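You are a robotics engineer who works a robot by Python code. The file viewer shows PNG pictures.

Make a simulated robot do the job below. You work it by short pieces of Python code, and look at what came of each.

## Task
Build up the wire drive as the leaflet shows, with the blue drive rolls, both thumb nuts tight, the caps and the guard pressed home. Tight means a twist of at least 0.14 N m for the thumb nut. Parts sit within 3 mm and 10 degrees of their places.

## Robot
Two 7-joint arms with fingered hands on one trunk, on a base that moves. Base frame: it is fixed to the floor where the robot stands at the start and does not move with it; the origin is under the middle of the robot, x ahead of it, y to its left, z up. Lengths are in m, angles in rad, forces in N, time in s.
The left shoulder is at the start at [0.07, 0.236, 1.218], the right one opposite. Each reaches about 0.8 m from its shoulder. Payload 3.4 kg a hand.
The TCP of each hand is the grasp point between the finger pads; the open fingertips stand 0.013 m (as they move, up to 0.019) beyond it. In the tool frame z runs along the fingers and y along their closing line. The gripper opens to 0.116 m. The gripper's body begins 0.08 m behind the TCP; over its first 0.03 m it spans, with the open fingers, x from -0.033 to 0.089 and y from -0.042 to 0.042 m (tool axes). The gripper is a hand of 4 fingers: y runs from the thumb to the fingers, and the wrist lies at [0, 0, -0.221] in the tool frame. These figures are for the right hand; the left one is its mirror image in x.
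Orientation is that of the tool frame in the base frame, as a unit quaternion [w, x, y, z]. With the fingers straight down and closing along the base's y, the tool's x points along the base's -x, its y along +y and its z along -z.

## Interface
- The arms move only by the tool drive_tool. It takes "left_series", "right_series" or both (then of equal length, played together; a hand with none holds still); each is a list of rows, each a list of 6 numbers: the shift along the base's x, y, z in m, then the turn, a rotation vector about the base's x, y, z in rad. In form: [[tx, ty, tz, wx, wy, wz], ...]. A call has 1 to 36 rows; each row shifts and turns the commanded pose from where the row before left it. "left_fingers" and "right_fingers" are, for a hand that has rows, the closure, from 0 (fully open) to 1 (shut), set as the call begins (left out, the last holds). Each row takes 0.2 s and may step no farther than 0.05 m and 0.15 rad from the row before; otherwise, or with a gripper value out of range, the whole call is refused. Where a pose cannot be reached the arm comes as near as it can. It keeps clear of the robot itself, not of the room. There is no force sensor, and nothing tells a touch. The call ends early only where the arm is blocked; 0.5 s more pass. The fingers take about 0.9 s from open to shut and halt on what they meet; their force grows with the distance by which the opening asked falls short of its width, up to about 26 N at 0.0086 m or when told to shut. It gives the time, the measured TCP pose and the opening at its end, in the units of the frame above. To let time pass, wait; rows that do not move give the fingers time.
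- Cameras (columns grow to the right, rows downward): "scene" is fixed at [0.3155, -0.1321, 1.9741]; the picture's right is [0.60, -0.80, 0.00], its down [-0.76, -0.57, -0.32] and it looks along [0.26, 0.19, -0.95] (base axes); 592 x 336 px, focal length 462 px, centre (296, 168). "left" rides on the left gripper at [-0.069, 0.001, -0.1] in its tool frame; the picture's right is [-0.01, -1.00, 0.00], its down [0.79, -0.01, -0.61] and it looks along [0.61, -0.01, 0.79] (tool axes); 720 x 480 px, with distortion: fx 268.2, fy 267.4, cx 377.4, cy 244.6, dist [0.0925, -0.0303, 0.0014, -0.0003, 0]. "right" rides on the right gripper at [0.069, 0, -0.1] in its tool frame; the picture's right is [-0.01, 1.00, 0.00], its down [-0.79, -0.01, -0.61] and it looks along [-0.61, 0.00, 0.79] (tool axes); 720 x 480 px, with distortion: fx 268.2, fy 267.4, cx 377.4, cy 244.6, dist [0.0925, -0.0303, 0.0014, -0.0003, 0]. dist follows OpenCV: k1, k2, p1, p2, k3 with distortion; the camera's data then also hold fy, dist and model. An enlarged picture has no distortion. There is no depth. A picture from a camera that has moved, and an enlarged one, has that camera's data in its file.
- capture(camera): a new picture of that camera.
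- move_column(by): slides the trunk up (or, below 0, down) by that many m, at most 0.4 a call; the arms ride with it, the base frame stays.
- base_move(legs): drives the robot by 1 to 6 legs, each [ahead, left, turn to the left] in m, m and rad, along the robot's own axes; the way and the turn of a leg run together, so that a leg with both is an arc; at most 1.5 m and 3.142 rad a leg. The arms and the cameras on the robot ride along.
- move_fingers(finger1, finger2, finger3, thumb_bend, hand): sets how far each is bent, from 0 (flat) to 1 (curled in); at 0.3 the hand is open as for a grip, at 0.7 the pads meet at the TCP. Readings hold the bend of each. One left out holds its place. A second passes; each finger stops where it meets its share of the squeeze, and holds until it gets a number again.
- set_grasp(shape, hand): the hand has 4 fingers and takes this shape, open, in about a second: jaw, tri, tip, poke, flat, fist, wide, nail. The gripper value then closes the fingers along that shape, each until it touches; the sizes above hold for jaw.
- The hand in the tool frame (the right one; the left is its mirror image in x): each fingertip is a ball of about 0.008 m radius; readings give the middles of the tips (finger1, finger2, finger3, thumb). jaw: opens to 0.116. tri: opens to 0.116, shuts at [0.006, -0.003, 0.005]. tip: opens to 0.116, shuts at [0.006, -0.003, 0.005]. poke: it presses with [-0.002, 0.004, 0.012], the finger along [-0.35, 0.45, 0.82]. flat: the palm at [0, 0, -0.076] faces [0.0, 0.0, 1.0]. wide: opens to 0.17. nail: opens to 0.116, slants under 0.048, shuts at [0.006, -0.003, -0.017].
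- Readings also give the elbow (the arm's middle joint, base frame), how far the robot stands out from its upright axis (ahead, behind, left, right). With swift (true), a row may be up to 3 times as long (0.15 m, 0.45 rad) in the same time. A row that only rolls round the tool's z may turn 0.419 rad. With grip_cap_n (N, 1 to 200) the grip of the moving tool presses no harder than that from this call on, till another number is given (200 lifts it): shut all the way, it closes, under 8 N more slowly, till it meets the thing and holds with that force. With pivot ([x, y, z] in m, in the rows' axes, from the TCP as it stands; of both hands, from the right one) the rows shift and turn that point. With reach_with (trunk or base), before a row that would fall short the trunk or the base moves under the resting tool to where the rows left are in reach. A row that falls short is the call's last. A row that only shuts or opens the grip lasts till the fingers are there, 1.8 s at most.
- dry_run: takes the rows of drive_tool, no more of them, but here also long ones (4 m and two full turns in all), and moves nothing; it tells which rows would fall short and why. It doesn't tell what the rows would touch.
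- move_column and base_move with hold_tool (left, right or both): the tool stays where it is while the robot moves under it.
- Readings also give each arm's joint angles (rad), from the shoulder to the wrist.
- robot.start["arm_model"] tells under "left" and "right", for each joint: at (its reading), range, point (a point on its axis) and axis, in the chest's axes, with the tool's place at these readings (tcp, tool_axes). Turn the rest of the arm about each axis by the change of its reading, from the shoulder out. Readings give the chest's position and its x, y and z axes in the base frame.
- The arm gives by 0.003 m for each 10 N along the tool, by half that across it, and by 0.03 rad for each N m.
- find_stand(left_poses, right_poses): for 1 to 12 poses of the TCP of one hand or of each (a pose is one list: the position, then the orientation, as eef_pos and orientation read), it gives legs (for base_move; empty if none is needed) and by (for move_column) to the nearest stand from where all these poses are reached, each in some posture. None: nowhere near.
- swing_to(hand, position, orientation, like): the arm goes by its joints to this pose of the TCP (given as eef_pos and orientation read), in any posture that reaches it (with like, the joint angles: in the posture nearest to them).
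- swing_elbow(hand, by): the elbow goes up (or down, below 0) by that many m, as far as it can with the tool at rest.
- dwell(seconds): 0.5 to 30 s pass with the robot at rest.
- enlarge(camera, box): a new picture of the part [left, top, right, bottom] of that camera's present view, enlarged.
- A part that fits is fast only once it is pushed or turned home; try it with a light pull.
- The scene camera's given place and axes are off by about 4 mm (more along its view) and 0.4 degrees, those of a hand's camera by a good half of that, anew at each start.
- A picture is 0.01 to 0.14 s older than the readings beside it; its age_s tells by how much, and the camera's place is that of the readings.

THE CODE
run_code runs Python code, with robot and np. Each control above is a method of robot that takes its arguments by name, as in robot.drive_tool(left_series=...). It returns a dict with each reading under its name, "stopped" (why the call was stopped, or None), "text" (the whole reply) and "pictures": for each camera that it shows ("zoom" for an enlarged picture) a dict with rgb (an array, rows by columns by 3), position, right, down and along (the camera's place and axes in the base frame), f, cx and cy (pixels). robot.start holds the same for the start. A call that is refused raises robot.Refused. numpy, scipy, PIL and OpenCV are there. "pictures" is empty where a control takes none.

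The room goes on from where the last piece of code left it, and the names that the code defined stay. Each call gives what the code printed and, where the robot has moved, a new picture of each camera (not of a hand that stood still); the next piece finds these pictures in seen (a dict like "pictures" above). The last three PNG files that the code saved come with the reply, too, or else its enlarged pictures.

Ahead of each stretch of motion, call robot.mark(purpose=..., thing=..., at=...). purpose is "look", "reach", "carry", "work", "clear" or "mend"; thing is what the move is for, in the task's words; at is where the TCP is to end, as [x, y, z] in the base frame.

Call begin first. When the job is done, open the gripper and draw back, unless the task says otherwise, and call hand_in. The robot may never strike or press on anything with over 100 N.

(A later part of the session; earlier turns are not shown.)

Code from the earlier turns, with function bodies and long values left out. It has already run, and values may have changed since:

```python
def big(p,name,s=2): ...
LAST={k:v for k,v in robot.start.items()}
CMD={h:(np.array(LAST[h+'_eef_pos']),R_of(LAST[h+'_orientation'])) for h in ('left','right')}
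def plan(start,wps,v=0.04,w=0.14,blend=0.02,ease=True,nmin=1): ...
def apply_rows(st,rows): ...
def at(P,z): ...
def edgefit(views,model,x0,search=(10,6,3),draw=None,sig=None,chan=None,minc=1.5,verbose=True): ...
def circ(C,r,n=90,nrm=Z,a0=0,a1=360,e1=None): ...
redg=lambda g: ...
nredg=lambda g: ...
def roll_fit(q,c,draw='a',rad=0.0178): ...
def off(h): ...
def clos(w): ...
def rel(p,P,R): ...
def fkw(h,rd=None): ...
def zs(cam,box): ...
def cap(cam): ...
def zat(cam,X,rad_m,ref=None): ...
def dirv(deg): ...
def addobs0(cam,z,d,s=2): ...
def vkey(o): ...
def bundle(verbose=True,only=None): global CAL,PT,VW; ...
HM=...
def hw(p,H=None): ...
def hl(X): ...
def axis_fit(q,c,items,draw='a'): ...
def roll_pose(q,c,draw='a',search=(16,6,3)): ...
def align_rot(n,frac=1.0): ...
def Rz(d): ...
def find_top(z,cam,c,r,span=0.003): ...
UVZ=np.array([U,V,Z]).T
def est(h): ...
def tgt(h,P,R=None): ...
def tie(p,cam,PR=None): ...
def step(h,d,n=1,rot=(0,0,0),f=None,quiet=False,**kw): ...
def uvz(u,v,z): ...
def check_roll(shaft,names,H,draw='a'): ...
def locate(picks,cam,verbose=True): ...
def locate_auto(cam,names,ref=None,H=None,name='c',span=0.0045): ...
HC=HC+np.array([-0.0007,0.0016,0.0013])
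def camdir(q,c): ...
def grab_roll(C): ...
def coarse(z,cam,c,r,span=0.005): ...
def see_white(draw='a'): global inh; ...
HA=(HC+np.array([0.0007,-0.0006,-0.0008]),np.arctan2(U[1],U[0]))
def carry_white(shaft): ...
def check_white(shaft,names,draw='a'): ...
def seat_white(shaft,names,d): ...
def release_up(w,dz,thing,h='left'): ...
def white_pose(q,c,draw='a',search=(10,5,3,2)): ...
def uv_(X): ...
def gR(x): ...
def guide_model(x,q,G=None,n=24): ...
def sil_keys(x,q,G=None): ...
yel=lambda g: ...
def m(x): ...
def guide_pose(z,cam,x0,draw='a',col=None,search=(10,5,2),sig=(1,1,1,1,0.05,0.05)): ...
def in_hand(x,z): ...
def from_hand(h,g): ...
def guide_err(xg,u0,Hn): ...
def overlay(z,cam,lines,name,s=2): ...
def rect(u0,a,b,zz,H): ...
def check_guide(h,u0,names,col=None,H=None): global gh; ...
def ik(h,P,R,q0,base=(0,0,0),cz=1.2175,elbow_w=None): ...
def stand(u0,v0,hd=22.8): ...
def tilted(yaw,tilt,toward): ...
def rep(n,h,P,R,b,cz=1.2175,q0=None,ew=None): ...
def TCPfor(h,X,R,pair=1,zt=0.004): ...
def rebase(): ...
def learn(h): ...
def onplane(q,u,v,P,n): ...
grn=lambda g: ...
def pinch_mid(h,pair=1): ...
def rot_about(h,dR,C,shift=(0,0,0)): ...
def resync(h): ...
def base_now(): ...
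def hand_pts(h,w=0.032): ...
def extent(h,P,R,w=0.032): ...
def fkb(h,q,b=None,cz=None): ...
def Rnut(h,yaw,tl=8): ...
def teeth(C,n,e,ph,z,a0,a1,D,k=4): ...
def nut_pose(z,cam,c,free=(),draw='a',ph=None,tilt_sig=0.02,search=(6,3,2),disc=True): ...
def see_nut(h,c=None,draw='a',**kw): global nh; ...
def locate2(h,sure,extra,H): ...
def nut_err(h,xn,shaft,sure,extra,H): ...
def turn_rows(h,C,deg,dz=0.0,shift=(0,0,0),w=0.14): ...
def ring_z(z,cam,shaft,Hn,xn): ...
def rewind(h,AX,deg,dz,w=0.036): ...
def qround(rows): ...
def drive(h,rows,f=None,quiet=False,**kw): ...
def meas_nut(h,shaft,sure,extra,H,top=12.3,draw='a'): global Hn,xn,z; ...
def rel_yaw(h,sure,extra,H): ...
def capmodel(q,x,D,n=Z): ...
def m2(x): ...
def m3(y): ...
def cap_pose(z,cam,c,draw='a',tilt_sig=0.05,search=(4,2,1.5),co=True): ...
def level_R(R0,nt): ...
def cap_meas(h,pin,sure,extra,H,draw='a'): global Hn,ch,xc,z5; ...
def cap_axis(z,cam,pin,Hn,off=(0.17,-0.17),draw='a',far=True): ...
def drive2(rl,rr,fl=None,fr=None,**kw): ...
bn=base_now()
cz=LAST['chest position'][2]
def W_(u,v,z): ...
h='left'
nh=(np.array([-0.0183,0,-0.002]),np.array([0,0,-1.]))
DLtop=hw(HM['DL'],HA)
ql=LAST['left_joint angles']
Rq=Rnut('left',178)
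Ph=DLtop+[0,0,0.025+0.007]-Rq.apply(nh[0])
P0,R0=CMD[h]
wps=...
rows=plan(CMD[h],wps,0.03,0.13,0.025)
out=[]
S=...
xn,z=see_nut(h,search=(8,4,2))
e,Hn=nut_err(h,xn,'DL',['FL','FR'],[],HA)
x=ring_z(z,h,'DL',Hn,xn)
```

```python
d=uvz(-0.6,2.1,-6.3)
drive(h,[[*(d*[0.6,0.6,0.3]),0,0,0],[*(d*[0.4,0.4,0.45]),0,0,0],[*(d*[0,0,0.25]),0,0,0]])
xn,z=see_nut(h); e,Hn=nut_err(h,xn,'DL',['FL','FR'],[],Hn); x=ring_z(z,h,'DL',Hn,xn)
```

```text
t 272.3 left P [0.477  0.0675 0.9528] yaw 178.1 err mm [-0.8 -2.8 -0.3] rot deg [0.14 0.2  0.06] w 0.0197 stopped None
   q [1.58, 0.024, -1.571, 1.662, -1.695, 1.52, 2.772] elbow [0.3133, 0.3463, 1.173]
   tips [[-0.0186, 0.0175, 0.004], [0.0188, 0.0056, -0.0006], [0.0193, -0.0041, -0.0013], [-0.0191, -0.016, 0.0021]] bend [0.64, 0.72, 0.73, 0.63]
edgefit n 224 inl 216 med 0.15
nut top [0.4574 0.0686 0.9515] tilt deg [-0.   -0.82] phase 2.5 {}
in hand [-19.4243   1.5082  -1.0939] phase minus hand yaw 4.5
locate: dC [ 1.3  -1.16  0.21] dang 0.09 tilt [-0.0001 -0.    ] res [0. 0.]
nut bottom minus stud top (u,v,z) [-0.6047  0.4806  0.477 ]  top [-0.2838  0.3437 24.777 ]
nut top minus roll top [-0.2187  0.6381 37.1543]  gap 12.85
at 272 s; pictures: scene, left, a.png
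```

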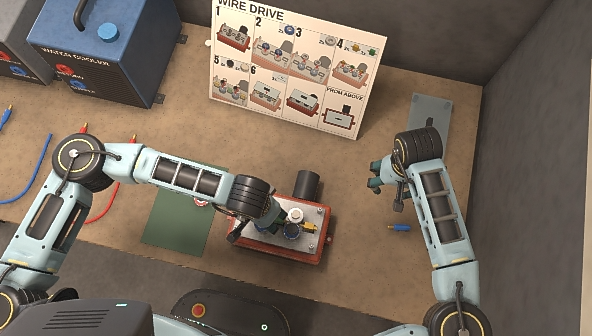

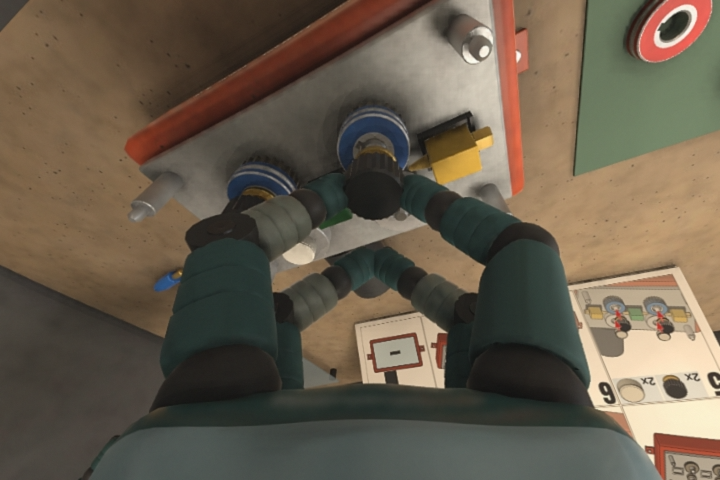

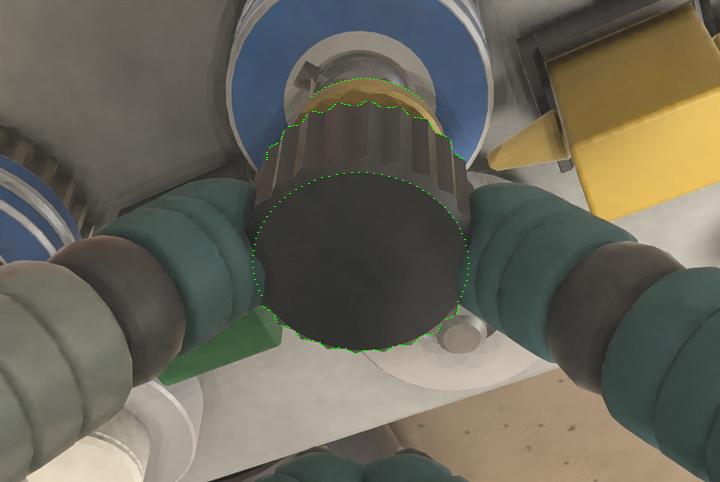

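```python
d=uvz(0.45,-0.5,0)
drive(h,[[d[0],d[1],-0.0005,0,0,0],[0,0,-0.0015,0,0,0],[0,0,-0.0015,0,0,0],[0,0,-0.001,0,0,0]])
xn,z=see_nut(h); e,Hn=nut_err(h,xn,'DL',['FL','FR'],[],Hn); x=ring_z(z,h,'DL',Hn,xn)
if e[2]<-3 and np.hypot(e[0],e[1])<1.0:
    dz=(-7.0-e[2])/1000
    drive(h,[[0,0,dz*0.6,0,0,0],[0,0,dz*0.4,0,0,0]])
    xn,z=see_nut(h); e,Hn=nut_err(h,xn,'DL',['FL','FR'],[],Hn); x=ring_z(z,h,'DL',Hn,xn)
```

```text
t 273.3 left P [0.4763 0.0694 0.95  ] yaw 178.0 err mm [-1.2 -0.3  1.4] rot deg [0.03 0.2  0.05] w 0.0189 stopped None
   q [1.574, 0.028, -1.576, 1.663, -1.7, 1.515, 2.772] elbow [0.3162, 0.3497, 1.1726]
   tips [[-0.0186, 0.0175, 0.004], [0.0188, 0.0056, -0.0006], [0.0193, -0.0041, -0.0013], [-0.0191, -0.0164, 0.004]] bend [0.64, 0.72, 0.73, 0.63]
edgefit n 223 inl 201 med 0.18
nut top [0.4571 0.0691 0.9469] tilt deg [0.5  1.87] phase 2.4 {}
in hand [-19.4382   0.4358  -0.954 ] phase minus hand yaw 4.4
locate: dC [ 0.95 -1.85 -0.84] dang 0.1 tilt [-0.0001 -0.0001] res [0. 0.]
nut bottom minus stud top (u,v,z) [-0.668   0.3862 -3.0972]  top [-1.3189  0.8884 21.2028]
nut top minus roll top [-1.2411  1.2146 33.4898]  gap 9.19
t 274.0 left P [0.4756 0.068  0.9442] yaw 178.2 err mm [-1.9 -1.7 -0.5] rot deg [0.13 0.2  0.17] w 0.0186 stopped None
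   q [1.569, 0.028, -1.583, 1.665, -1.707, 1.51, 2.777] elbow [0.3153, 0.3451, 1.1688]
   tips [[-0.0186, 0.0175, 0.004], [0.0188, 0.0056, -0.0006], [0.0193, -0.0041, -0.0013], [-0.0191, -0.0164, 0.004]] bend [0.64, 0.72, 0.73, 0.63]
edgefit n 225 inl 203 med 0.17
nut top [0.4573 0.0684 0.943 ] tilt deg [-0.3  0.2] phase 2.5 {}
in hand [-19.1857   1.1174  -0.9361] phase minus hand yaw 4.4
locate: dC [ 1.46 -1.2  -1.07] dang 0.06 tilt [-0.0001 -0.    ] res [0. 0.]
nut bottom minus stud top (u,v,z) [-0.029   0.1666 -6.7638]  top [-0.1561  0.0804 17.5362]
nut top minus roll top [-0.0603  0.3969 29.8724]  gap 5.57
at 274 s; pictures: scene, left, a.png
```

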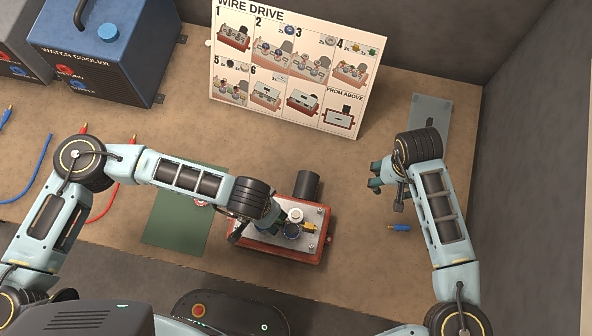

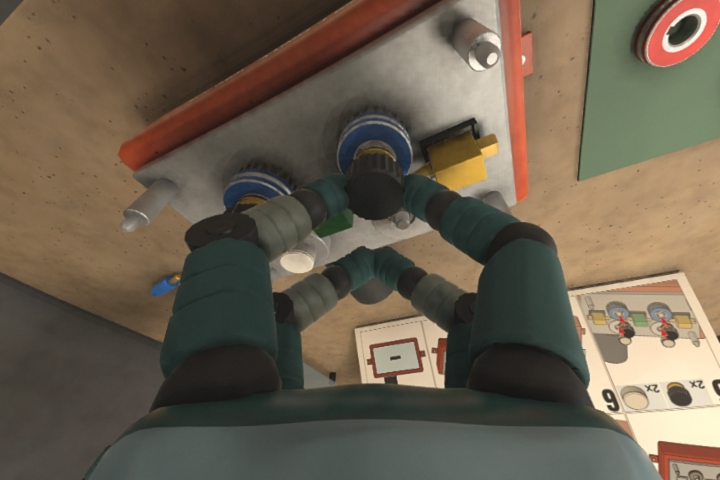

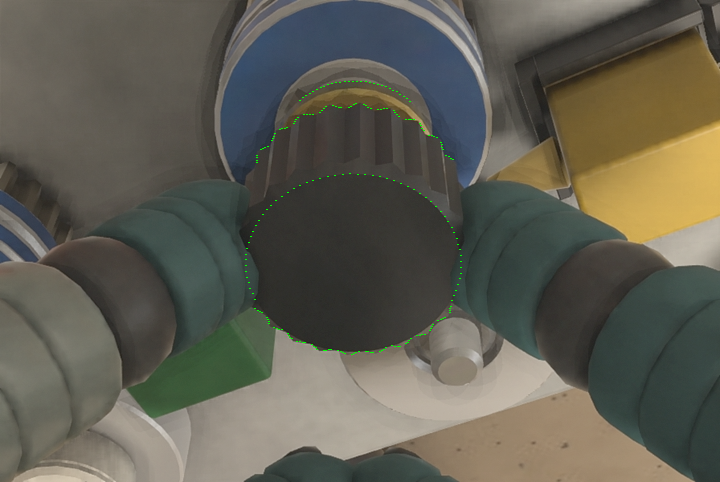

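```python
AX=xn[:3].copy()
robot.mark(purpose='work',thing='thumb nut',at=[float(v) for v in est(h)[0]-[0,0,0.005]])
rows=turn_rows(h,AX,-320,dz=-0.0011,w=0.16); rows[0][2]-=0.0002; rows[1][2]-=0.0002; print(len(rows))
txt=robot.dry_run(left_series=qround(rows))['text']; print(txt[:80]); assert txt.startswith('every row')
drive(h,rows,swift=True)
xn,z=see_nut(h); big(cap(h),'b',1)
```

```text
36
every row is in reach
left fingertips at the last pose, as now bent (base frame)
t 281.8 left P [0.4708 0.0807 0.9431] yaw -142.1 err mm [-1.9 -1.2 -0.1] rot deg [ 0.11  0.52 -0.08] w 0.0187 stopped None
   q [1.611, -0.009, -1.623, 1.627, -1.662, 1.562, -2.819] elbow [0.3172, 0.3406, 1.1806]
   tips [[-0.0186, 0.0175, 0.004], [0.0188, 0.0056, -0.0006], [0.0193, -0.0041, -0.0013], [-0.0179, -0.0158, 0.0048]] bend [0.64, 0.72, 0.73, 0.63]
edgefit n 221 inl 194 med 0.18
nut top [0.4571 0.0686 0.9415] tilt deg [-0.28 -0.11] phase 11.9 {}
in hand [-19.1955   0.7987  -0.9028] phase minus hand yaw 4.0
at 282 s; pictures: scene, left, a.png, b.png
```

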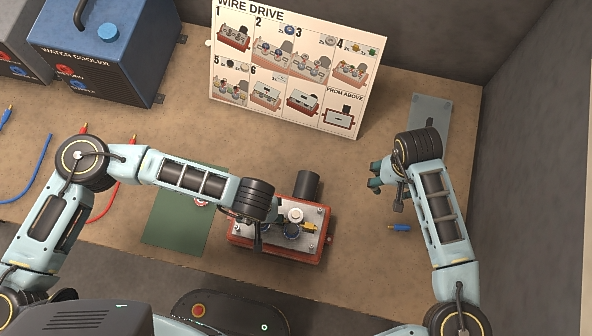

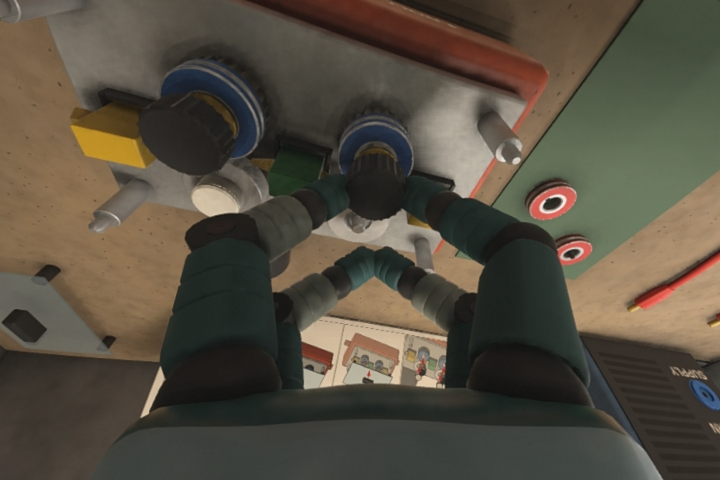

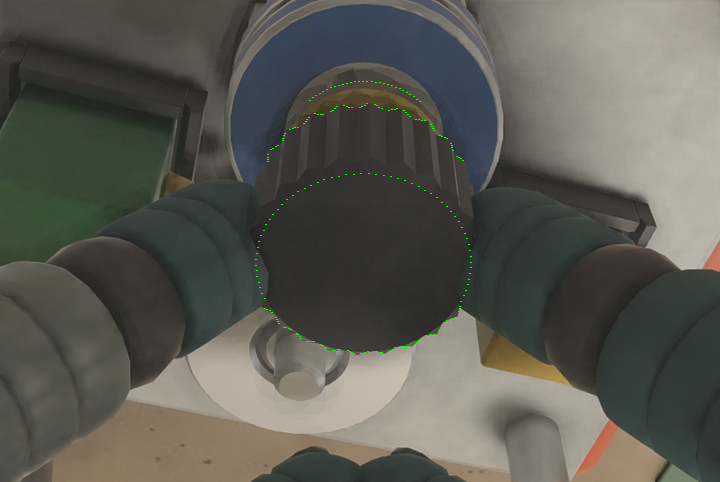

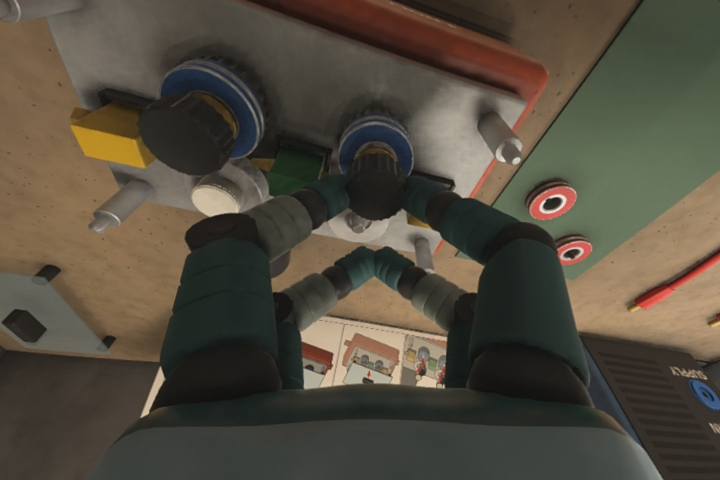

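```python
meas_nut(h,'DL',['FL','BR'],['PL'],Hn,top=16.4)
```

```text
locate: dC [ 1.1  -0.3  -2.74] dang -0.11 tilt [0.0002 0.0002] res [0.01 0.01]
locate: dC [ 1.35 -0.65 -2.35] dang 0.06 tilt [0.0082 0.0012] res [0.21 0.17 0.47]
edgefit n 216 inl 200 med 0.18
nut top [0.4571 0.0687 0.9415] tilt deg [-0.44  0.02] phase 11.8 {}
in hand [-19.1933   0.7635  -0.8942] phase minus hand yaw 3.9
nut top minus roll top [-0.1093  0.2809 28.9163]  gap 4.62
top over stud top [-0.007  -0.1649 17.3162] housing ang -67.12
at 282 s; pictures: c.png, a.png
```

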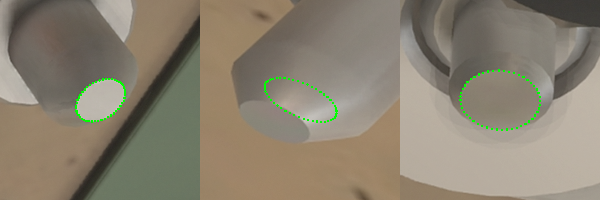

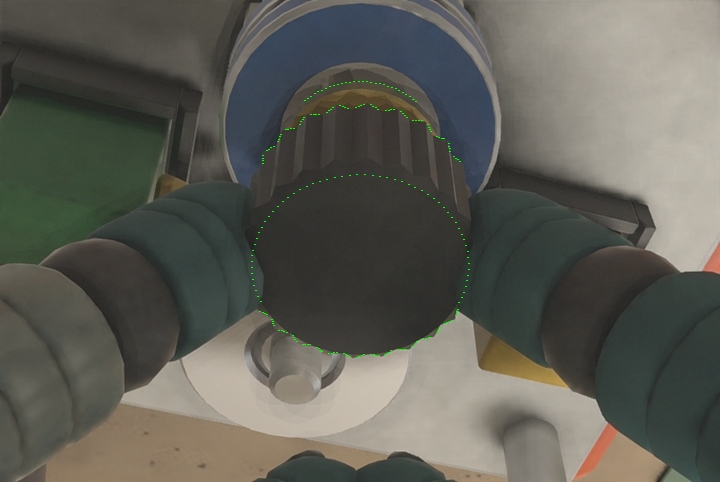

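```python
def stroke_left(deg=320,dzr=-0.0004,top=15.3,back=320):
    global xn,z
    rewind(h,AX,back,dzr)
    xn,z=see_nut(h,c=np.r_[AX[:2],xn[2]],tilt_sig=0.004)
    e=nh[0]*1000-np.array([-18.6,0.4,-1.4]); print('off',e)
    assert np.all(np.abs(e)<2.0)
    drive(h,[[0]*6],f=clos(0.010),grip_cap_n=200,quiet=True)
    xn,z=see_nut(h,tilt_sig=0.004)
    drive(h,turn_rows(h,AX,-deg,dz=-0.00125*deg/360,w=0.16),swift=True)
stroke_left()
meas_nut(h,'DL',['FL','PL'],[],Hn,top=15.4)
```

```text
t 286.8 left P [0.4753 0.07   0.9413] yaw 178.0 err mm [-2.2  0.3 -1.5] rot deg [ 0.37  0.07 -0.04] w 0.0359 stopped None
   q [1.581, 0.026, -1.613, 1.662, -1.698, 1.482, 2.772] elbow [0.3122, 0.3457, 1.1774]
   tips [[-0.0188, 0.0267, 0.0044], [0.0194, 0.0246, 0.0053], [0.0192, -0.0255, 0.0044], [-0.0192, -0.0259, 0.0054]] bend [0.57, 0.58, 0.58, 0.58]
edgefit n 221 inl 204 med 0.19
nut top [0.4567 0.0666 0.9435] tilt deg [-0.32  0.19] phase 11.9 {}
in hand [-19.3735   2.9795  -3.4156] phase minus hand yaw 14.0
off [-0.7735  2.5795 -2.0156]
Traceback (most recent call last):
  File "code164", line 10, in <module>
    stroke_left()
    ~~~~~~~~~~~^^
  File "code164", line 6, in stroke_left
    assert np.all(np.abs(e)<2.0)
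           ~~~~~~^^^^^^^^^^^^^^^
AssertionError
at 287 s; pictures: scene, left, a.png
```

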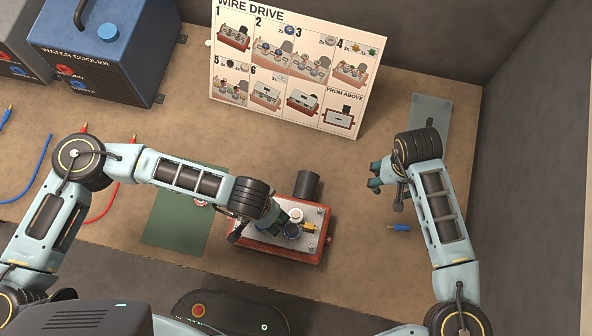

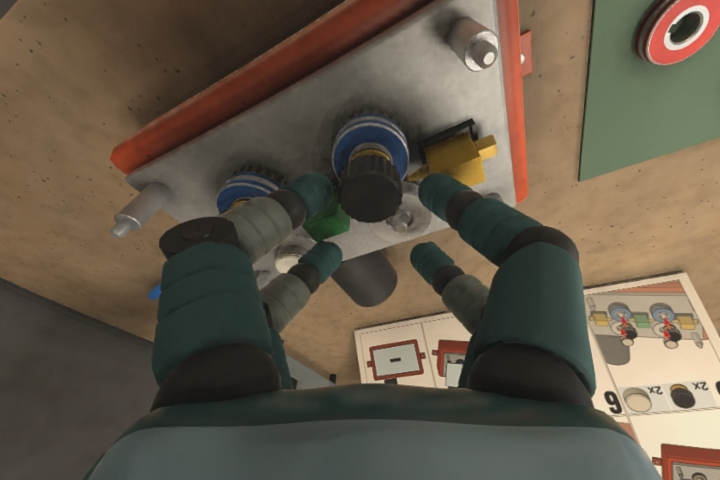

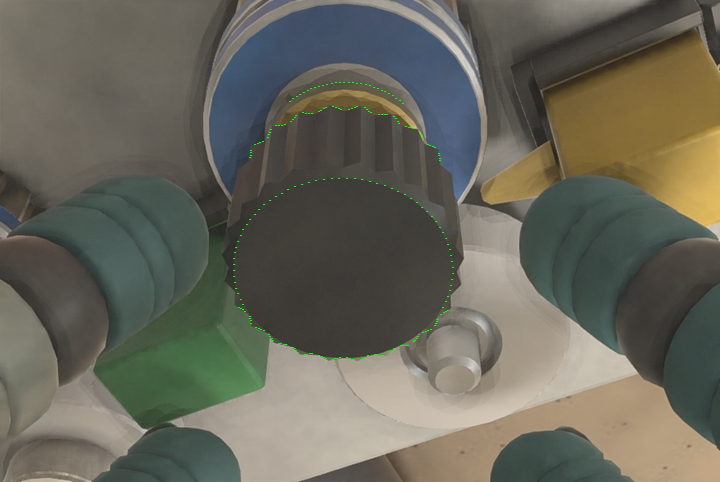

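```python
d=CMD[h][1].apply([-0.0003,0.0016,-0.0012]); print(d)
step(h,d,quiet=True)
xn,z=see_nut(h,c=xn[:3],tilt_sig=0.004)
drive(h,[[0]*6],f=clos(0.010),grip_cap_n=200,quiet=True)
xn,z=see_nut(h,tilt_sig=0.004); print(AX)
```

```text
[-0.0005 -0.0016  0.0011]
edgefit n 222 inl 205 med 0.19
nut top [0.4564 0.0669 0.9442] tilt deg [-0.23  0.17] phase 11.8 {}
in hand [-19.3301   1.1345  -2.9402] phase minus hand yaw 14.1
edgefit n 225 inl 208 med 0.19
nut top [0.4556 0.0664 0.9442] tilt deg [-0.2   0.02] phase 7.5 {}
in hand [-20.087    1.6315  -3.0184] phase minus hand yaw 9.7
[0.4573 0.0684 0.943 ]
at 289 s; pictures: scene, left, a.png
```

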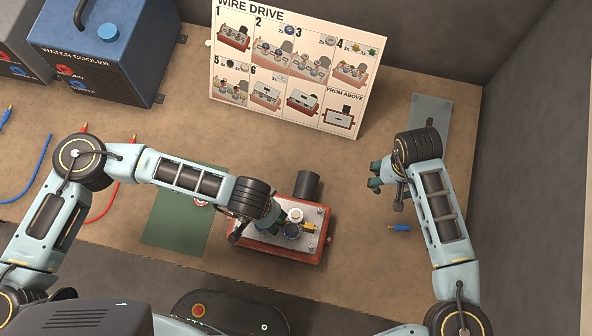

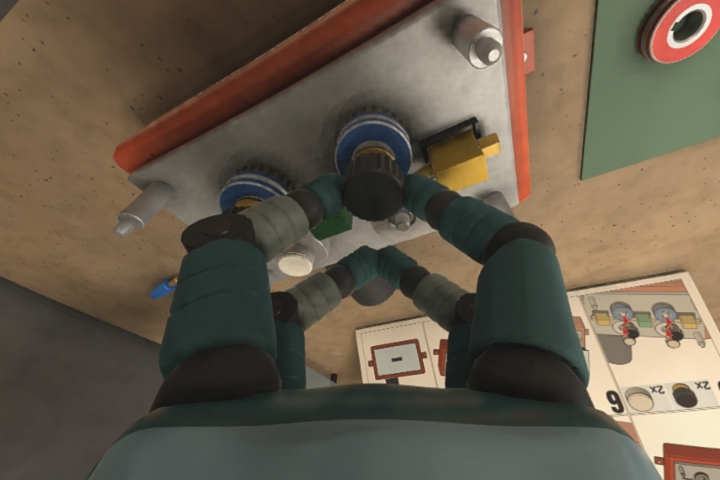

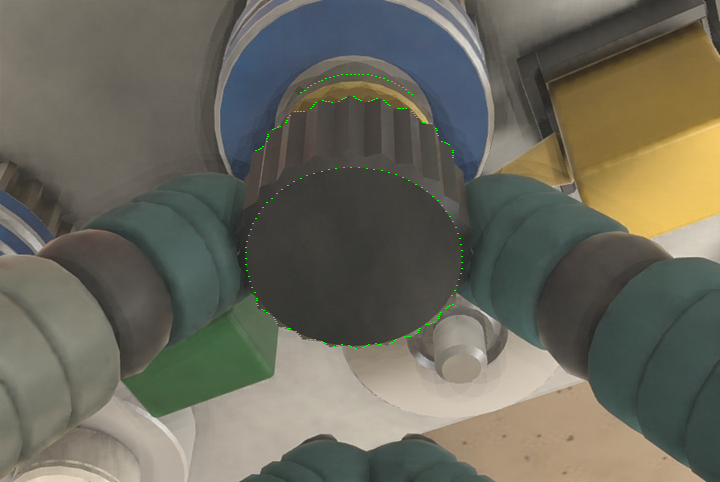

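```python
C=xn[:3].copy(); sh=(AX-C)*[0.5,0.5,0]
drive(h,turn_rows(h,C,-320,dz=-0.0008,shift=sh,w=0.16),swift=True)
meas_nut(h,'DL',['FL','PL'],[],(Hn[0]+[0,0,0.0015],Hn[1]),top=15.4)
```

```text
t 296.4 left P [0.4725 0.0824 0.9422] yaw -142.3 err mm [ 0.   0.4 -0.9] rot deg [ 0.02  0.13 -0.32] w 0.0156 stopped None
   q [1.613, -0.005, -1.637, 1.634, -1.667, 1.55, -2.817] elbow [0.3176, 0.3378, 1.184]
   tips [[-0.0188, 0.0178, 0.0043], [0.019, 0.0053, 0.0011], [0.019, -0.006, 0.0009], [-0.0194, -0.0158, 0.0046]] bend [0.63, 0.72, 0.72, 0.64]
locate: dC [ 0.61 -2.37  0.51] dang 0.33 tilt [-0.0001 -0.0011] res [0.05 0.05]
edgefit n 218 inl 196 med 0.21
nut top [0.4563 0.067  0.9421] tilt deg [-0.16 -0.26] phase 4.5 {}
in hand [-20.6192   1.8615  -1.8543] phase minus hand yaw 11.7
nut top minus roll top [-0.0958  0.4123 27.5851]  gap 3.29
top over stud top [-0.1317 -0.0075 15.0686] housing ang -66.86
at 296 s; pictures: scene, left, a.png
```

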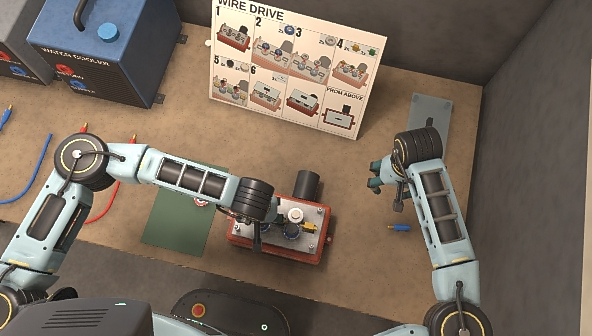

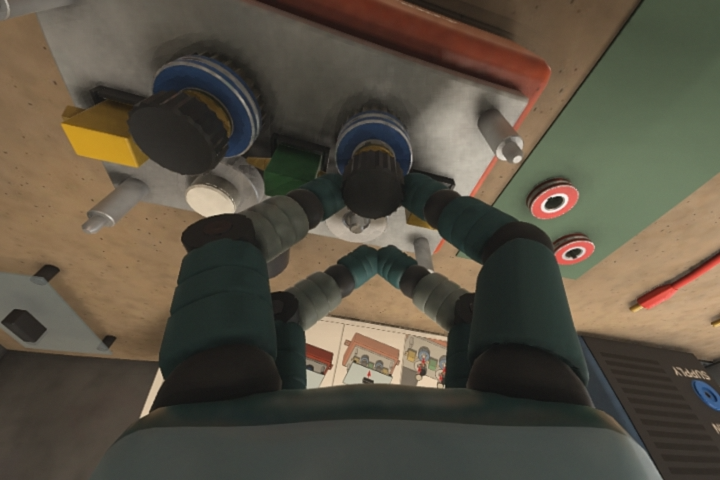

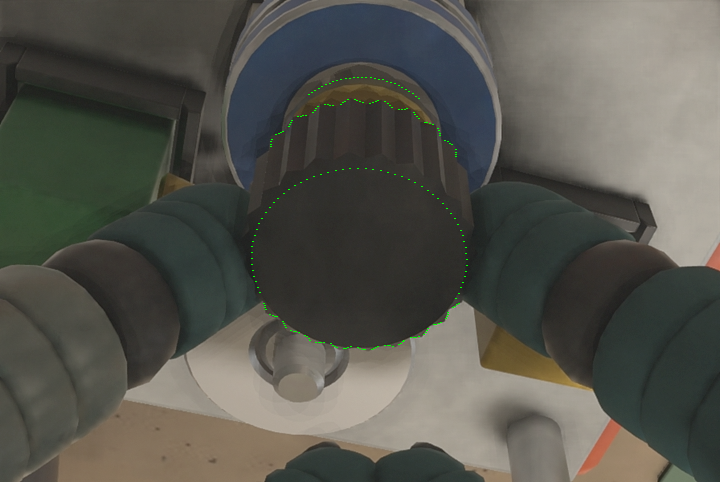

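```python
def rewind_to(h,C,deg,Ntop,want,w=0.036,lift=0.0055):
    P,R=est(h); R1=Rz(deg)*R; Pt=np.array(Ntop)-R1.apply(np.array(want)/1000)
    P1=np.array(C)+Rz(deg).apply(P-np.array(C)); d=Pt-P1; print('shift',d*1000)
    rows=turn_rows(h,C,deg,dz=0.0,shift=d*[1,1,0],w=0.3)
    rows=[[0,0,0.001,0,0,0],[0,0,0.002,0,0,0]]+rows
    rows[2][2]+=lift-0.003; k=(d[2]-lift)
    rows[-1][2]+=k*0.25; rows[-2][2]+=k*0.4; rows[-3][2]+=k*0.35
    txt=robot.dry_run(**{h+'_series':qround(rows)})['text']; assert txt.startswith('every row'),txt
    drive(h,rows,f=clos(w),swift=True)
def grip_turn(deg,dz):
    global xn,z
    drive(h,[[0]*6],f=clos(0.010),grip_cap_n=200,quiet=True)
    xn,z=see_nut(h,tilt_sig=0.004)
    C=xn[:3].copy(); sh=(AX-C)*[0.5,0.5,0]; print('pivot shift',sh*1000)
    drive(h,turn_rows(h,C,-deg,dz=dz,shift=sh,w=0.16),swift=True)
AX=np.array([0.4568,0.0677,0.942])
Nt=np.array([0.4564,0.0668,0.9429])
rewind_to(h,xn[:3],320,Nt,(-18.7,0.7,-1.8))
xn,z=see_nut(h,c=Nt,tilt_sig=0.004)
e=nh[0]*1000-np.array([-18.7,0.7,-1.8]); print('off',e); assert np.all(np.abs(e)<1.8)
grip_turn(320,-0.0010)
meas_nut(h,'DL',['FL','PL'],[],Hn,top=14.0)
```

```text
shift [-1.8513 -1.2096  0.5864]
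t 301.4 left P [0.4758 0.0677 0.9428] yaw 177.7 err mm [-0.4  0.  -0.9] rot deg [ 0.27 -0.15 -0.28] w 0.0356 stopped None
   q [1.606, 0.017, -1.63, 1.662, -1.677, 1.463, 2.782] elbow [0.3133, 0.3446, 1.1823]
   tips [[-0.019, 0.0258, 0.0045], [0.0189, 0.0261, 0.0052], [0.0196, -0.0259, 0.0051], [-0.0197, -0.0259, 0.0048]] bend [0.58, 0.57, 0.58, 0.58]
edgefit n 222 inl 207 med 0.18
nut top [0.4566 0.0676 0.9422] tilt deg [-0.2   0.13] phase 4.5 {}
in hand [-18.608   -0.0479  -1.0704] phase minus hand yaw 6.7
off [ 0.092  -0.7479  0.7296]
edgefit n 224 inl 209 med 0.16
nut top [0.4556 0.0669 0.9432] tilt deg [-0.22  0.04] phase 4.6 {}
in hand [-19.4714   0.7131  -2.1987] phase minus hand yaw 6.8
pivot shift [ 0.6004  0.4133 -0.    ]
t 310.5 left P [0.4714 0.081  0.9407] yaw -141.9 err mm [-0.8  0.3 -2. ] rot deg [ 0.43 -0.1   0.05] w 0.0174 stopped None
   q [1.62, -0.009, -1.644, 1.639, -1.669, 1.545, -2.801] elbow [0.3169, 0.3371, 1.1835]
   tips [[-0.0189, 0.0177, 0.0038], [0.019, 0.0051, 0.0001], [0.0185, -0.0058, 0.0002], [-0.0175, -0.0175, 0.0042]] bend [0.63, 0.72, 0.72, 0.63]
locate: dC [ 0.32 -2.54  0.7 ] dang 0.15 tilt [-0.0001 -0.0005] res [0.02 0.02]
edgefit n 223 inl 208 med 0.18
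nut top [0.4561 0.0668 0.9415] tilt deg [-0.1  -0.08] phase 0.6 {}
in hand [-19.8735   0.9442  -1.5966] phase minus hand yaw 7.6
nut top minus roll top [-0.0907  0.4053 26.6617]  gap 2.36
top over stud top [-0.0632 -0.0351 14.2195] housing ang -67.04
at 310 s; pictures: scene, a.png
```

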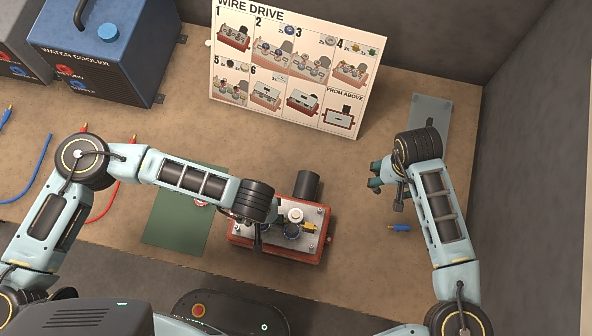

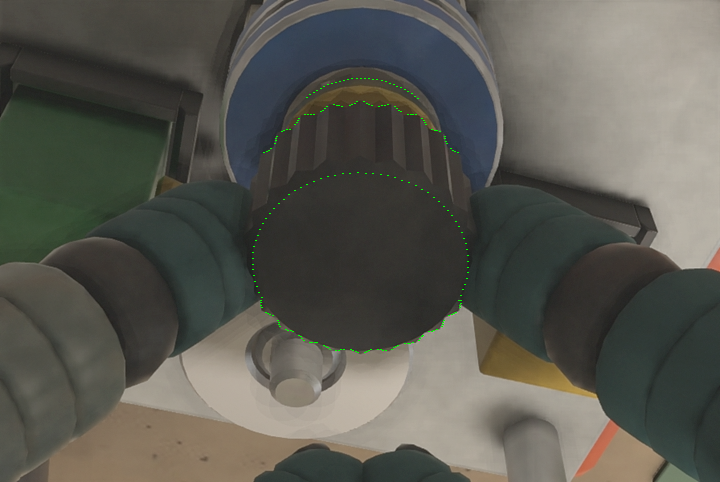

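```python
Nt=np.array([0.4562,0.0672,0.9415])
rewind_to(h,xn[:3],320,Nt,(-18.7,0.7,-1.5))
xn,z=see_nut(h,c=Nt,tilt_sig=0.004)
e=nh[0]*1000-np.array([-18.7,0.7,-1.5]); print('off',e); assert np.all(np.abs(e)<1.8)
grip_turn(320,-0.0010)
meas_nut(h,'DL',['FL','PL'],[],Hn,top=13.1)
```

```text
shift [-1.0783  0.1578 -0.1166]
t 315.4 left P [0.4754 0.068  0.9424] yaw 177.8 err mm [-0.5 -0.1 -0.2] rot deg [ 0.15  0.08 -0.17] w 0.0364 stopped None
   q [1.606, 0.021, -1.634, 1.663, -1.672, 1.456, 2.78] elbow [0.3117, 0.3468, 1.1809]
   tips [[-0.0194, 0.0267, 0.005], [0.019, 0.0263, 0.0036], [0.0186, -0.0249, 0.004], [-0.0186, -0.0259, 0.004]] bend [0.57, 0.58, 0.58, 0.57]
edgefit n 223 inl 214 med 0.2
nut top [0.4569 0.0675 0.9409] tilt deg [-0.29  0.12] phase 0.6 {}
in hand [-18.0427   0.393   -0.7064] phase minus hand yaw 2.8
off [ 0.6573 -0.307   0.7936]
edgefit n 223 inl 200 med 0.22
nut top [0.4568 0.0675 0.9411] tilt deg [-0.25  0.11] phase 0.7 {}
in hand [-18.1245   0.4398  -0.8923] phase minus hand yaw 2.8
pivot shift [-0.0096  0.1092  0.    ]
t 324.3 left P [0.4706 0.0793 0.9406] yaw -141.9 err mm [-1.2 -0.6 -1. ] rot deg [ 0.21 -0.18  0.15] w 0.0192 stopped None
   q [1.62, -0.007, -1.649, 1.642, -1.665, 1.536, -2.794] elbow [0.3173, 0.3397, 1.1855]
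   tips [[-0.0182, 0.0161, 0.0035], [0.0193, 0.0047, 0.0002], [0.0195, -0.0045, 0.0002], [-0.0178, -0.017, 0.0037]] bend [0.64, 0.73, 0.73, 0.63]
locate: dC [ 1.23 -2.1   0.28] dang 0.1 tilt [-0.     -0.0004] res [0.01 0.02]
edgefit n 223 inl 199 med 0.24
nut top [0.457  0.0673 0.9398] tilt deg [-0.02 -0.11] phase 12.2 {}
in hand [-18.1419   0.7076  -0.7639] phase minus hand yaw 4.0
nut top minus roll top [-0.0112  0.3859 25.5529]  gap 1.25
top over stud top [-0.0609 -0.0287 12.9935] housing ang -67.09
at 324 s; pictures: scene, a.png
```

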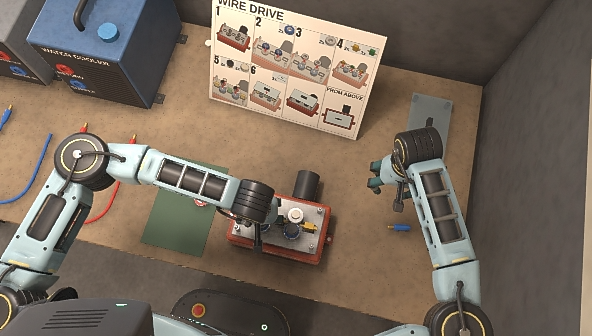

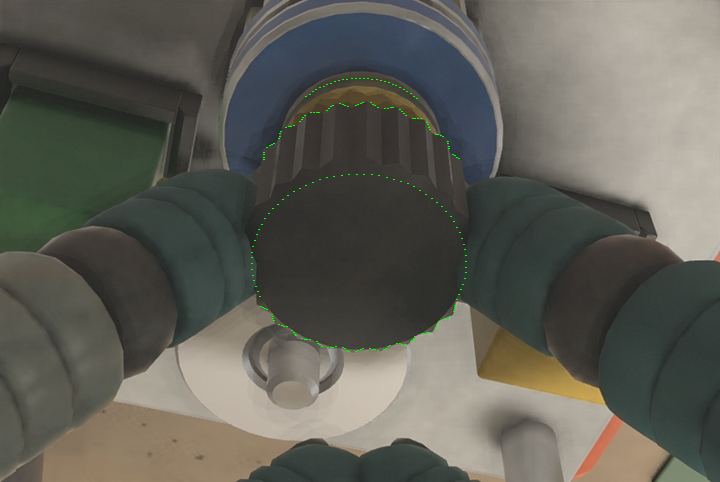

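```python
Nt=np.array([0.4568,0.0674,0.9399])
rewind_to(h,xn[:3],320,Nt,(-18.6,0.6,-1.6))
xn,z=see_nut(h,c=Nt,tilt_sig=0.004)
e=nh[0]*1000-np.array([-18.6,0.6,-1.6]); print('off',e); assert np.all(np.abs(e)<1.8)
grip_turn(130,-0.0004)
xn,z=see_nut(h,tilt_sig=0.004); big(cap(h),'b',1)
```

```text
shift [ 0.3379 -0.0927 -0.7295]
t 329.2 left P [0.4751 0.066  0.9403] yaw 178.1 err mm [-1.4 -2.2 -0.6] rot deg [0.14 0.43 0.06] w 0.0355 stopped None
   q [1.648, 0.016, -1.667, 1.658, -1.63, 1.422, 2.782] elbow [0.3158, 0.3472, 1.1876]
   tips [[-0.0189, 0.0262, 0.0043], [0.0185, 0.0261, 0.0029], [0.0192, -0.0256, 0.004], [-0.019, -0.0242, 0.004]] bend [0.58, 0.58, 0.58, 0.58]
edgefit n 222 inl 203 med 0.19
nut top [0.4568 0.0681 0.9402] tilt deg [-0.29  0.02] phase 12.4 {}
in hand [-18.6356  -0.1178  -1.8023] phase minus hand yaw 14.4
off [-0.0356 -0.7178 -0.2023]
edgefit n 222 inl 213 med 0.19
nut top [0.4571 0.0675 0.9408] tilt deg [-0.26  0.06] phase 12.3 {}
in hand [-18.2769   0.5313  -2.3918] phase minus hand yaw 14.4
pivot shift [-0.1302  0.107   0.    ]
t 334.2 left P [0.4443 0.0551 0.9387] yaw 48.0 err mm [-1.7  0.7 -1.8] rot deg [-0.32  0.27  0.04] w 0.0212 stopped None
   q [1.557, 0.019, -1.59, 1.585, -1.456, 1.491, 0.421] elbow [0.3141, 0.3422, 1.167]
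   tips [[-0.0189, 0.0175, 0.0038], [0.0197, 0.0055, -0.0009], [0.0188, -0.0045, -0.0012], [-0.0194, -0.0167, 0.0032]] bend [0.64, 0.73, 0.73, 0.62]
edgefit n 226 inl 218 med 0.2
nut top [0.4568 0.0677 0.9402] tilt deg [ 0.16 -0.05] phase 3.0 {}
in hand [-18.3504   0.6953  -2.2874] phase minus hand yaw 14.9
at 334 s; pictures: scene, left, a.png, b.png
```

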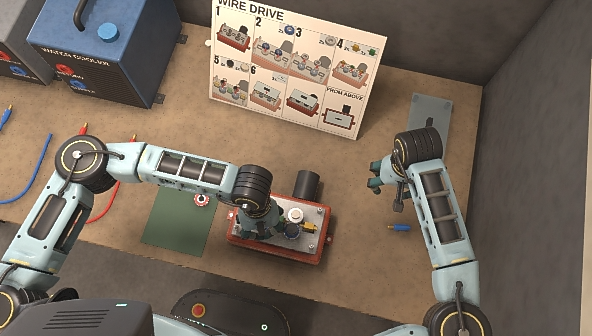

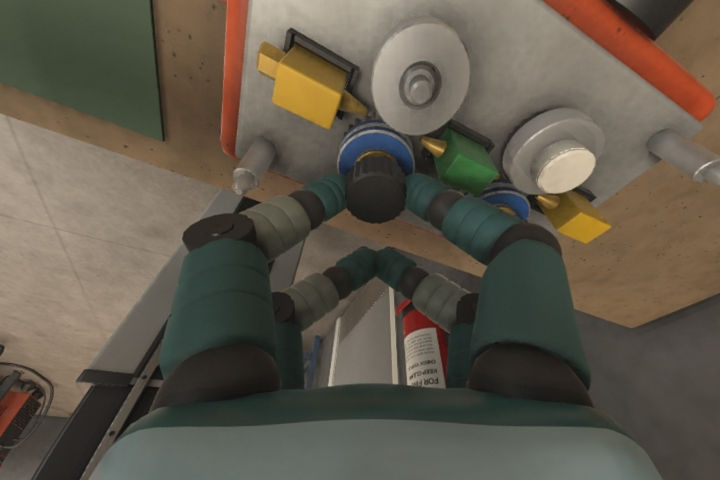

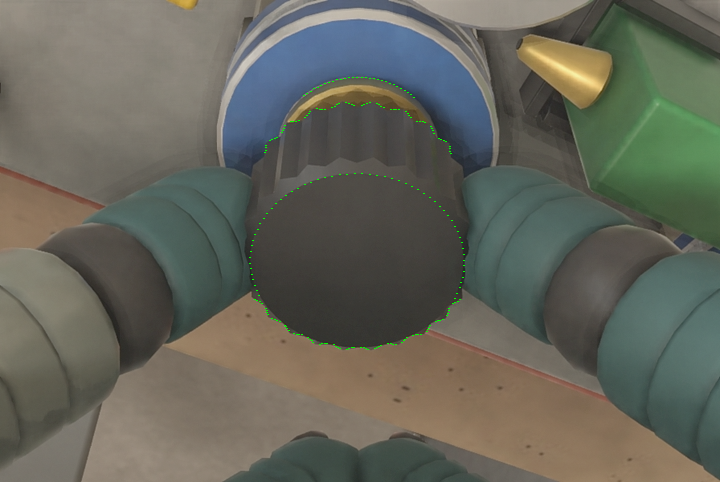

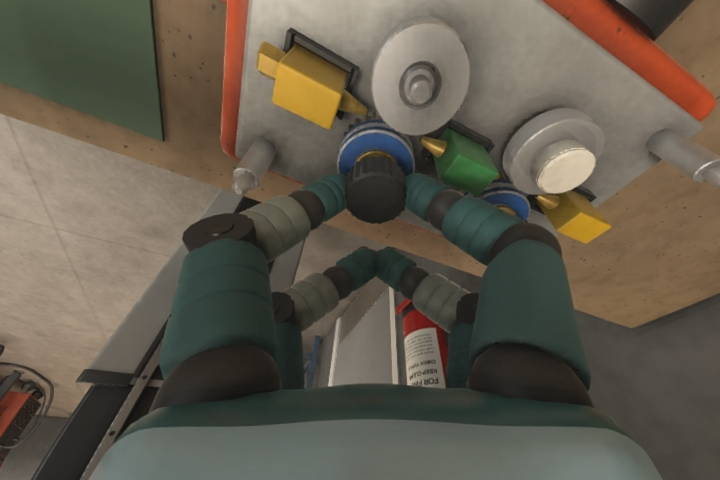

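```python
H0=(np.array([0.4886,0.0415,0.9332]),-1.1715)
Hn=rel_yaw(h,['FL','PL'],[],H0)
C=xn[:3].copy()
drive(h,turn_rows(h,C,-37,dz=0,w=0.12))
xn,z=see_nut(h,tilt_sig=0.004); Hn=rel_yaw(h,['FL','PL'],[],Hn); x=ring_z(z,h,'DL',Hn,xn)
```

```text
locate: dC [ 0.55 -1.95  0.66] dang -0.07 tilt [-0.0001 -0.0001] res [0.01 0.01]
hand-housing yaw 115.31 minus commanded 0.11
t 336.3 left P [0.4371 0.0634 0.94  ] yaw 11.5 err mm [-2.7 -1.  -0.5] rot deg [0.08 0.31 0.5 ] w 0.0204 stopped None
   q [1.557, -0.014, -1.592, 1.548, -1.445, 1.581, -0.213] elbow [0.315, 0.3357, 1.1632]
   tips [[-0.0189, 0.0175, 0.0038], [0.0197, 0.0055, -0.0009], [0.0188, -0.0045, -0.0012], [-0.0194, -0.0167, 0.0032]] bend [0.64, 0.73, 0.73, 0.62]
edgefit n 226 inl 221 med 0.17
nut top [0.4581 0.0682 0.9401] tilt deg [0.08 0.15] phase 6.5 {}
in hand [-19.6971   0.75    -2.4177] phase minus hand yaw 10.2
locate: dC [ 2.39 -1.59  1.29] dang 0.57 tilt [0.0004 0.0001] res [0.07 0.06]
hand-housing yaw 77.93 minus commanded -0.28
nut top minus roll top [-0.0625  0.3363 25.0819]  gap 0.78
at 336 s; pictures: scene, left, a.png
```

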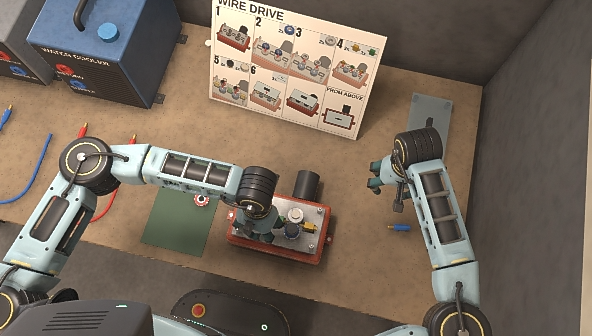

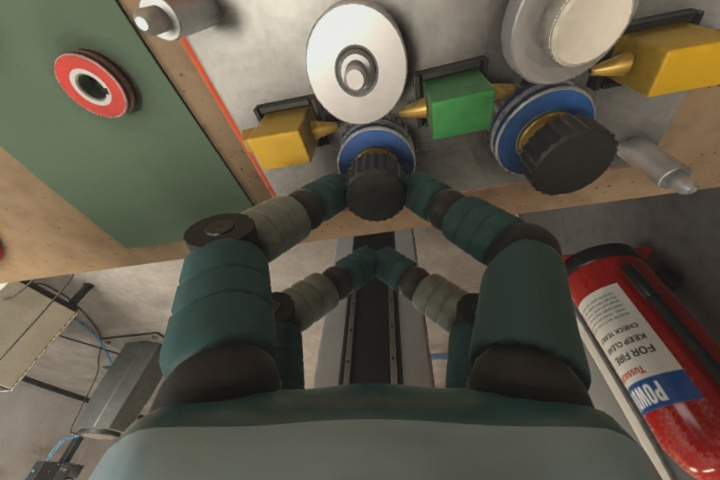

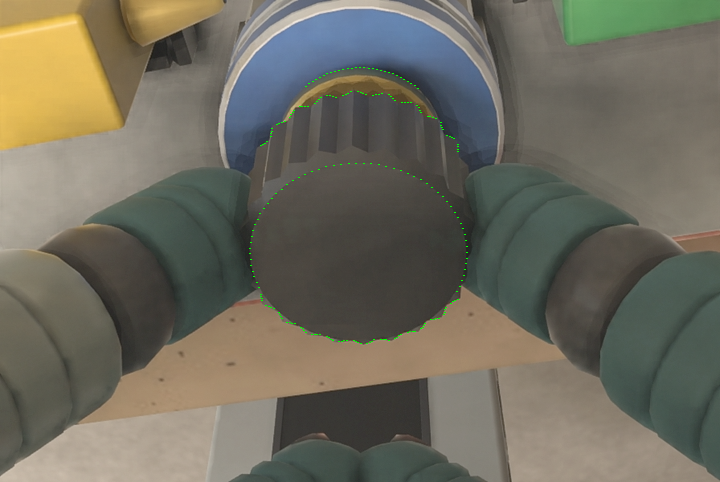

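```python
Hn=rel_yaw(h,['BL','PL'],['FR'],H0); ph0=np.degrees(xn[5]-Hn[1])%15
drive(h,turn_rows(h,AX+[0.0004,0,0],-8,dz=0,w=0.07))
xn,z=see_nut(h,tilt_sig=0.004); Hn=rel_yaw(h,['BL','PL'],['FR'],H0); print('phase vs housing',ph0,np.degrees(xn[5]-Hn[1])%15)
```

```text
locate: dC [ 1.64 -1.47  0.77] dang -0.36 tilt [-0.0004  0.0003] res [0.04 0.05]
locate: dC [ 1.87 -1.49  0.87] dang -0.22 tilt [-0.0005  0.001 ] res [0.1  0.17 0.03]
hand-housing yaw 78.71 minus commanded 0.51
t 337.4 left P [0.4366 0.0667 0.9394] yaw 3.7 err mm [-2.8 -0.3 -1.1] rot deg [0.25 0.15 0.66] w 0.0204 stopped None
   q [1.56, -0.017, -1.593, 1.548, -1.452, 1.597, -0.347] elbow [0.3157, 0.3375, 1.1625]
   tips [[-0.0189, 0.0175, 0.0038], [0.0197, 0.0055, -0.0009], [0.0188, -0.0045, -0.0012], [-0.0201, -0.0168, 0.0025]] bend [0.64, 0.73, 0.73, 0.62]
edgefit n 222 inl 207 med 0.17
nut top [0.4579 0.068  0.94  ] tilt deg [0.11 0.11] phase 2.2 {}
in hand [-19.4279   0.673   -2.2128] phase minus hand yaw 13.8
locate: dC [ 1.36 -1.59  0.62] dang -0.39 tilt [-0.0005  0.0004] res [0.04 0.06]
locate: dC [ 1.38 -1.59  0.61] dang -0.37 tilt [-0.0004  0.0003] res [0.04 0.05]
hand-housing yaw 70.97 minus commanded 0.76
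phase vs housing 13.896530373166499 9.720610408279768
at 337 s; pictures: scene, left, a.png, c.png
```

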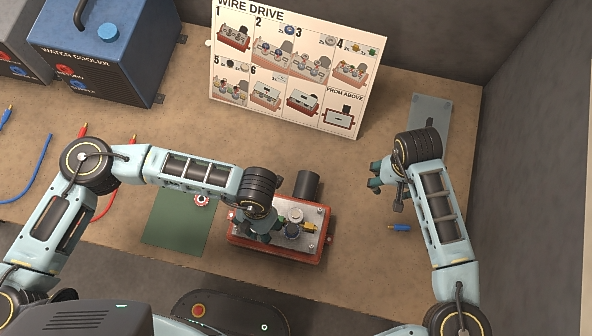

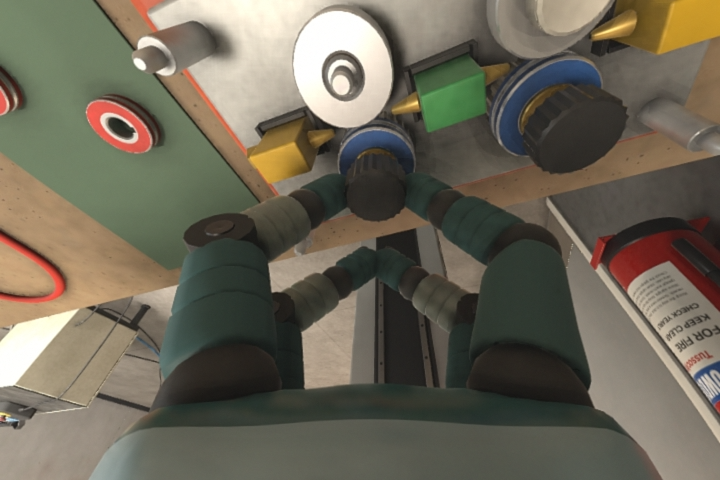

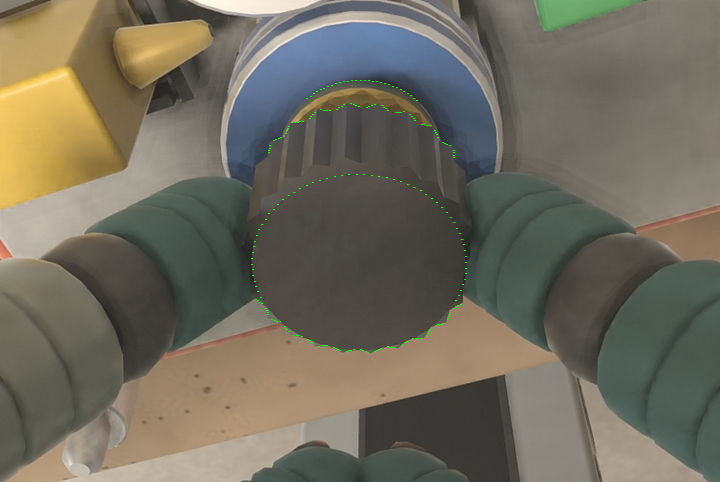

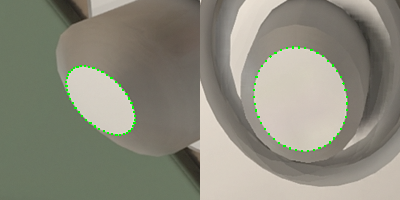

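```python
ph0=np.degrees(xn[5]-Hn[1])%15
drive(h,turn_rows(h,AX+[0.0004,0,0],-10,dz=0,w=0.07))
xn,z=see_nut(h,tilt_sig=0.004); Hn=rel_yaw(h,['BL','PL'],[],H0); print('phase vs housing',ph0,np.degrees(xn[5]-Hn[1])%15)
```

```text
t 338.9 left P [0.4367 0.0706 0.9406] yaw -6.5 err mm [-2.7  0.3  0.1] rot deg [0.24 0.03 0.54] w 0.0208 stopped None
   q [1.564, -0.024, -1.595, 1.543, -1.457, 1.618, -0.518] elbow [0.3157, 0.334, 1.1671]
   tips [[-0.0189, 0.0175, 0.0038], [0.0197, 0.0055, -0.0009], [0.0188, -0.0045, -0.0012], [-0.0197, -0.0172, 0.0028]] bend [0.64, 0.73, 0.73, 0.62]
edgefit n 223 inl 205 med 0.25
nut top [0.4575 0.0679 0.9392] tilt deg [0.07 0.38] phase 2.3 {}
in hand [-19.1195   0.6704  -1.3563] phase minus hand yaw 8.9
locate: dC [ 1.08 -1.58 -0.03] dang -0.32 tilt [-0.0004  0.0003] res [0.04 0.05]
hand-housing yaw 60.88 minus commanded 0.67
phase vs housing 9.720610408279768 9.77955471790223
at 339 s; pictures: scene, left, a.png
```

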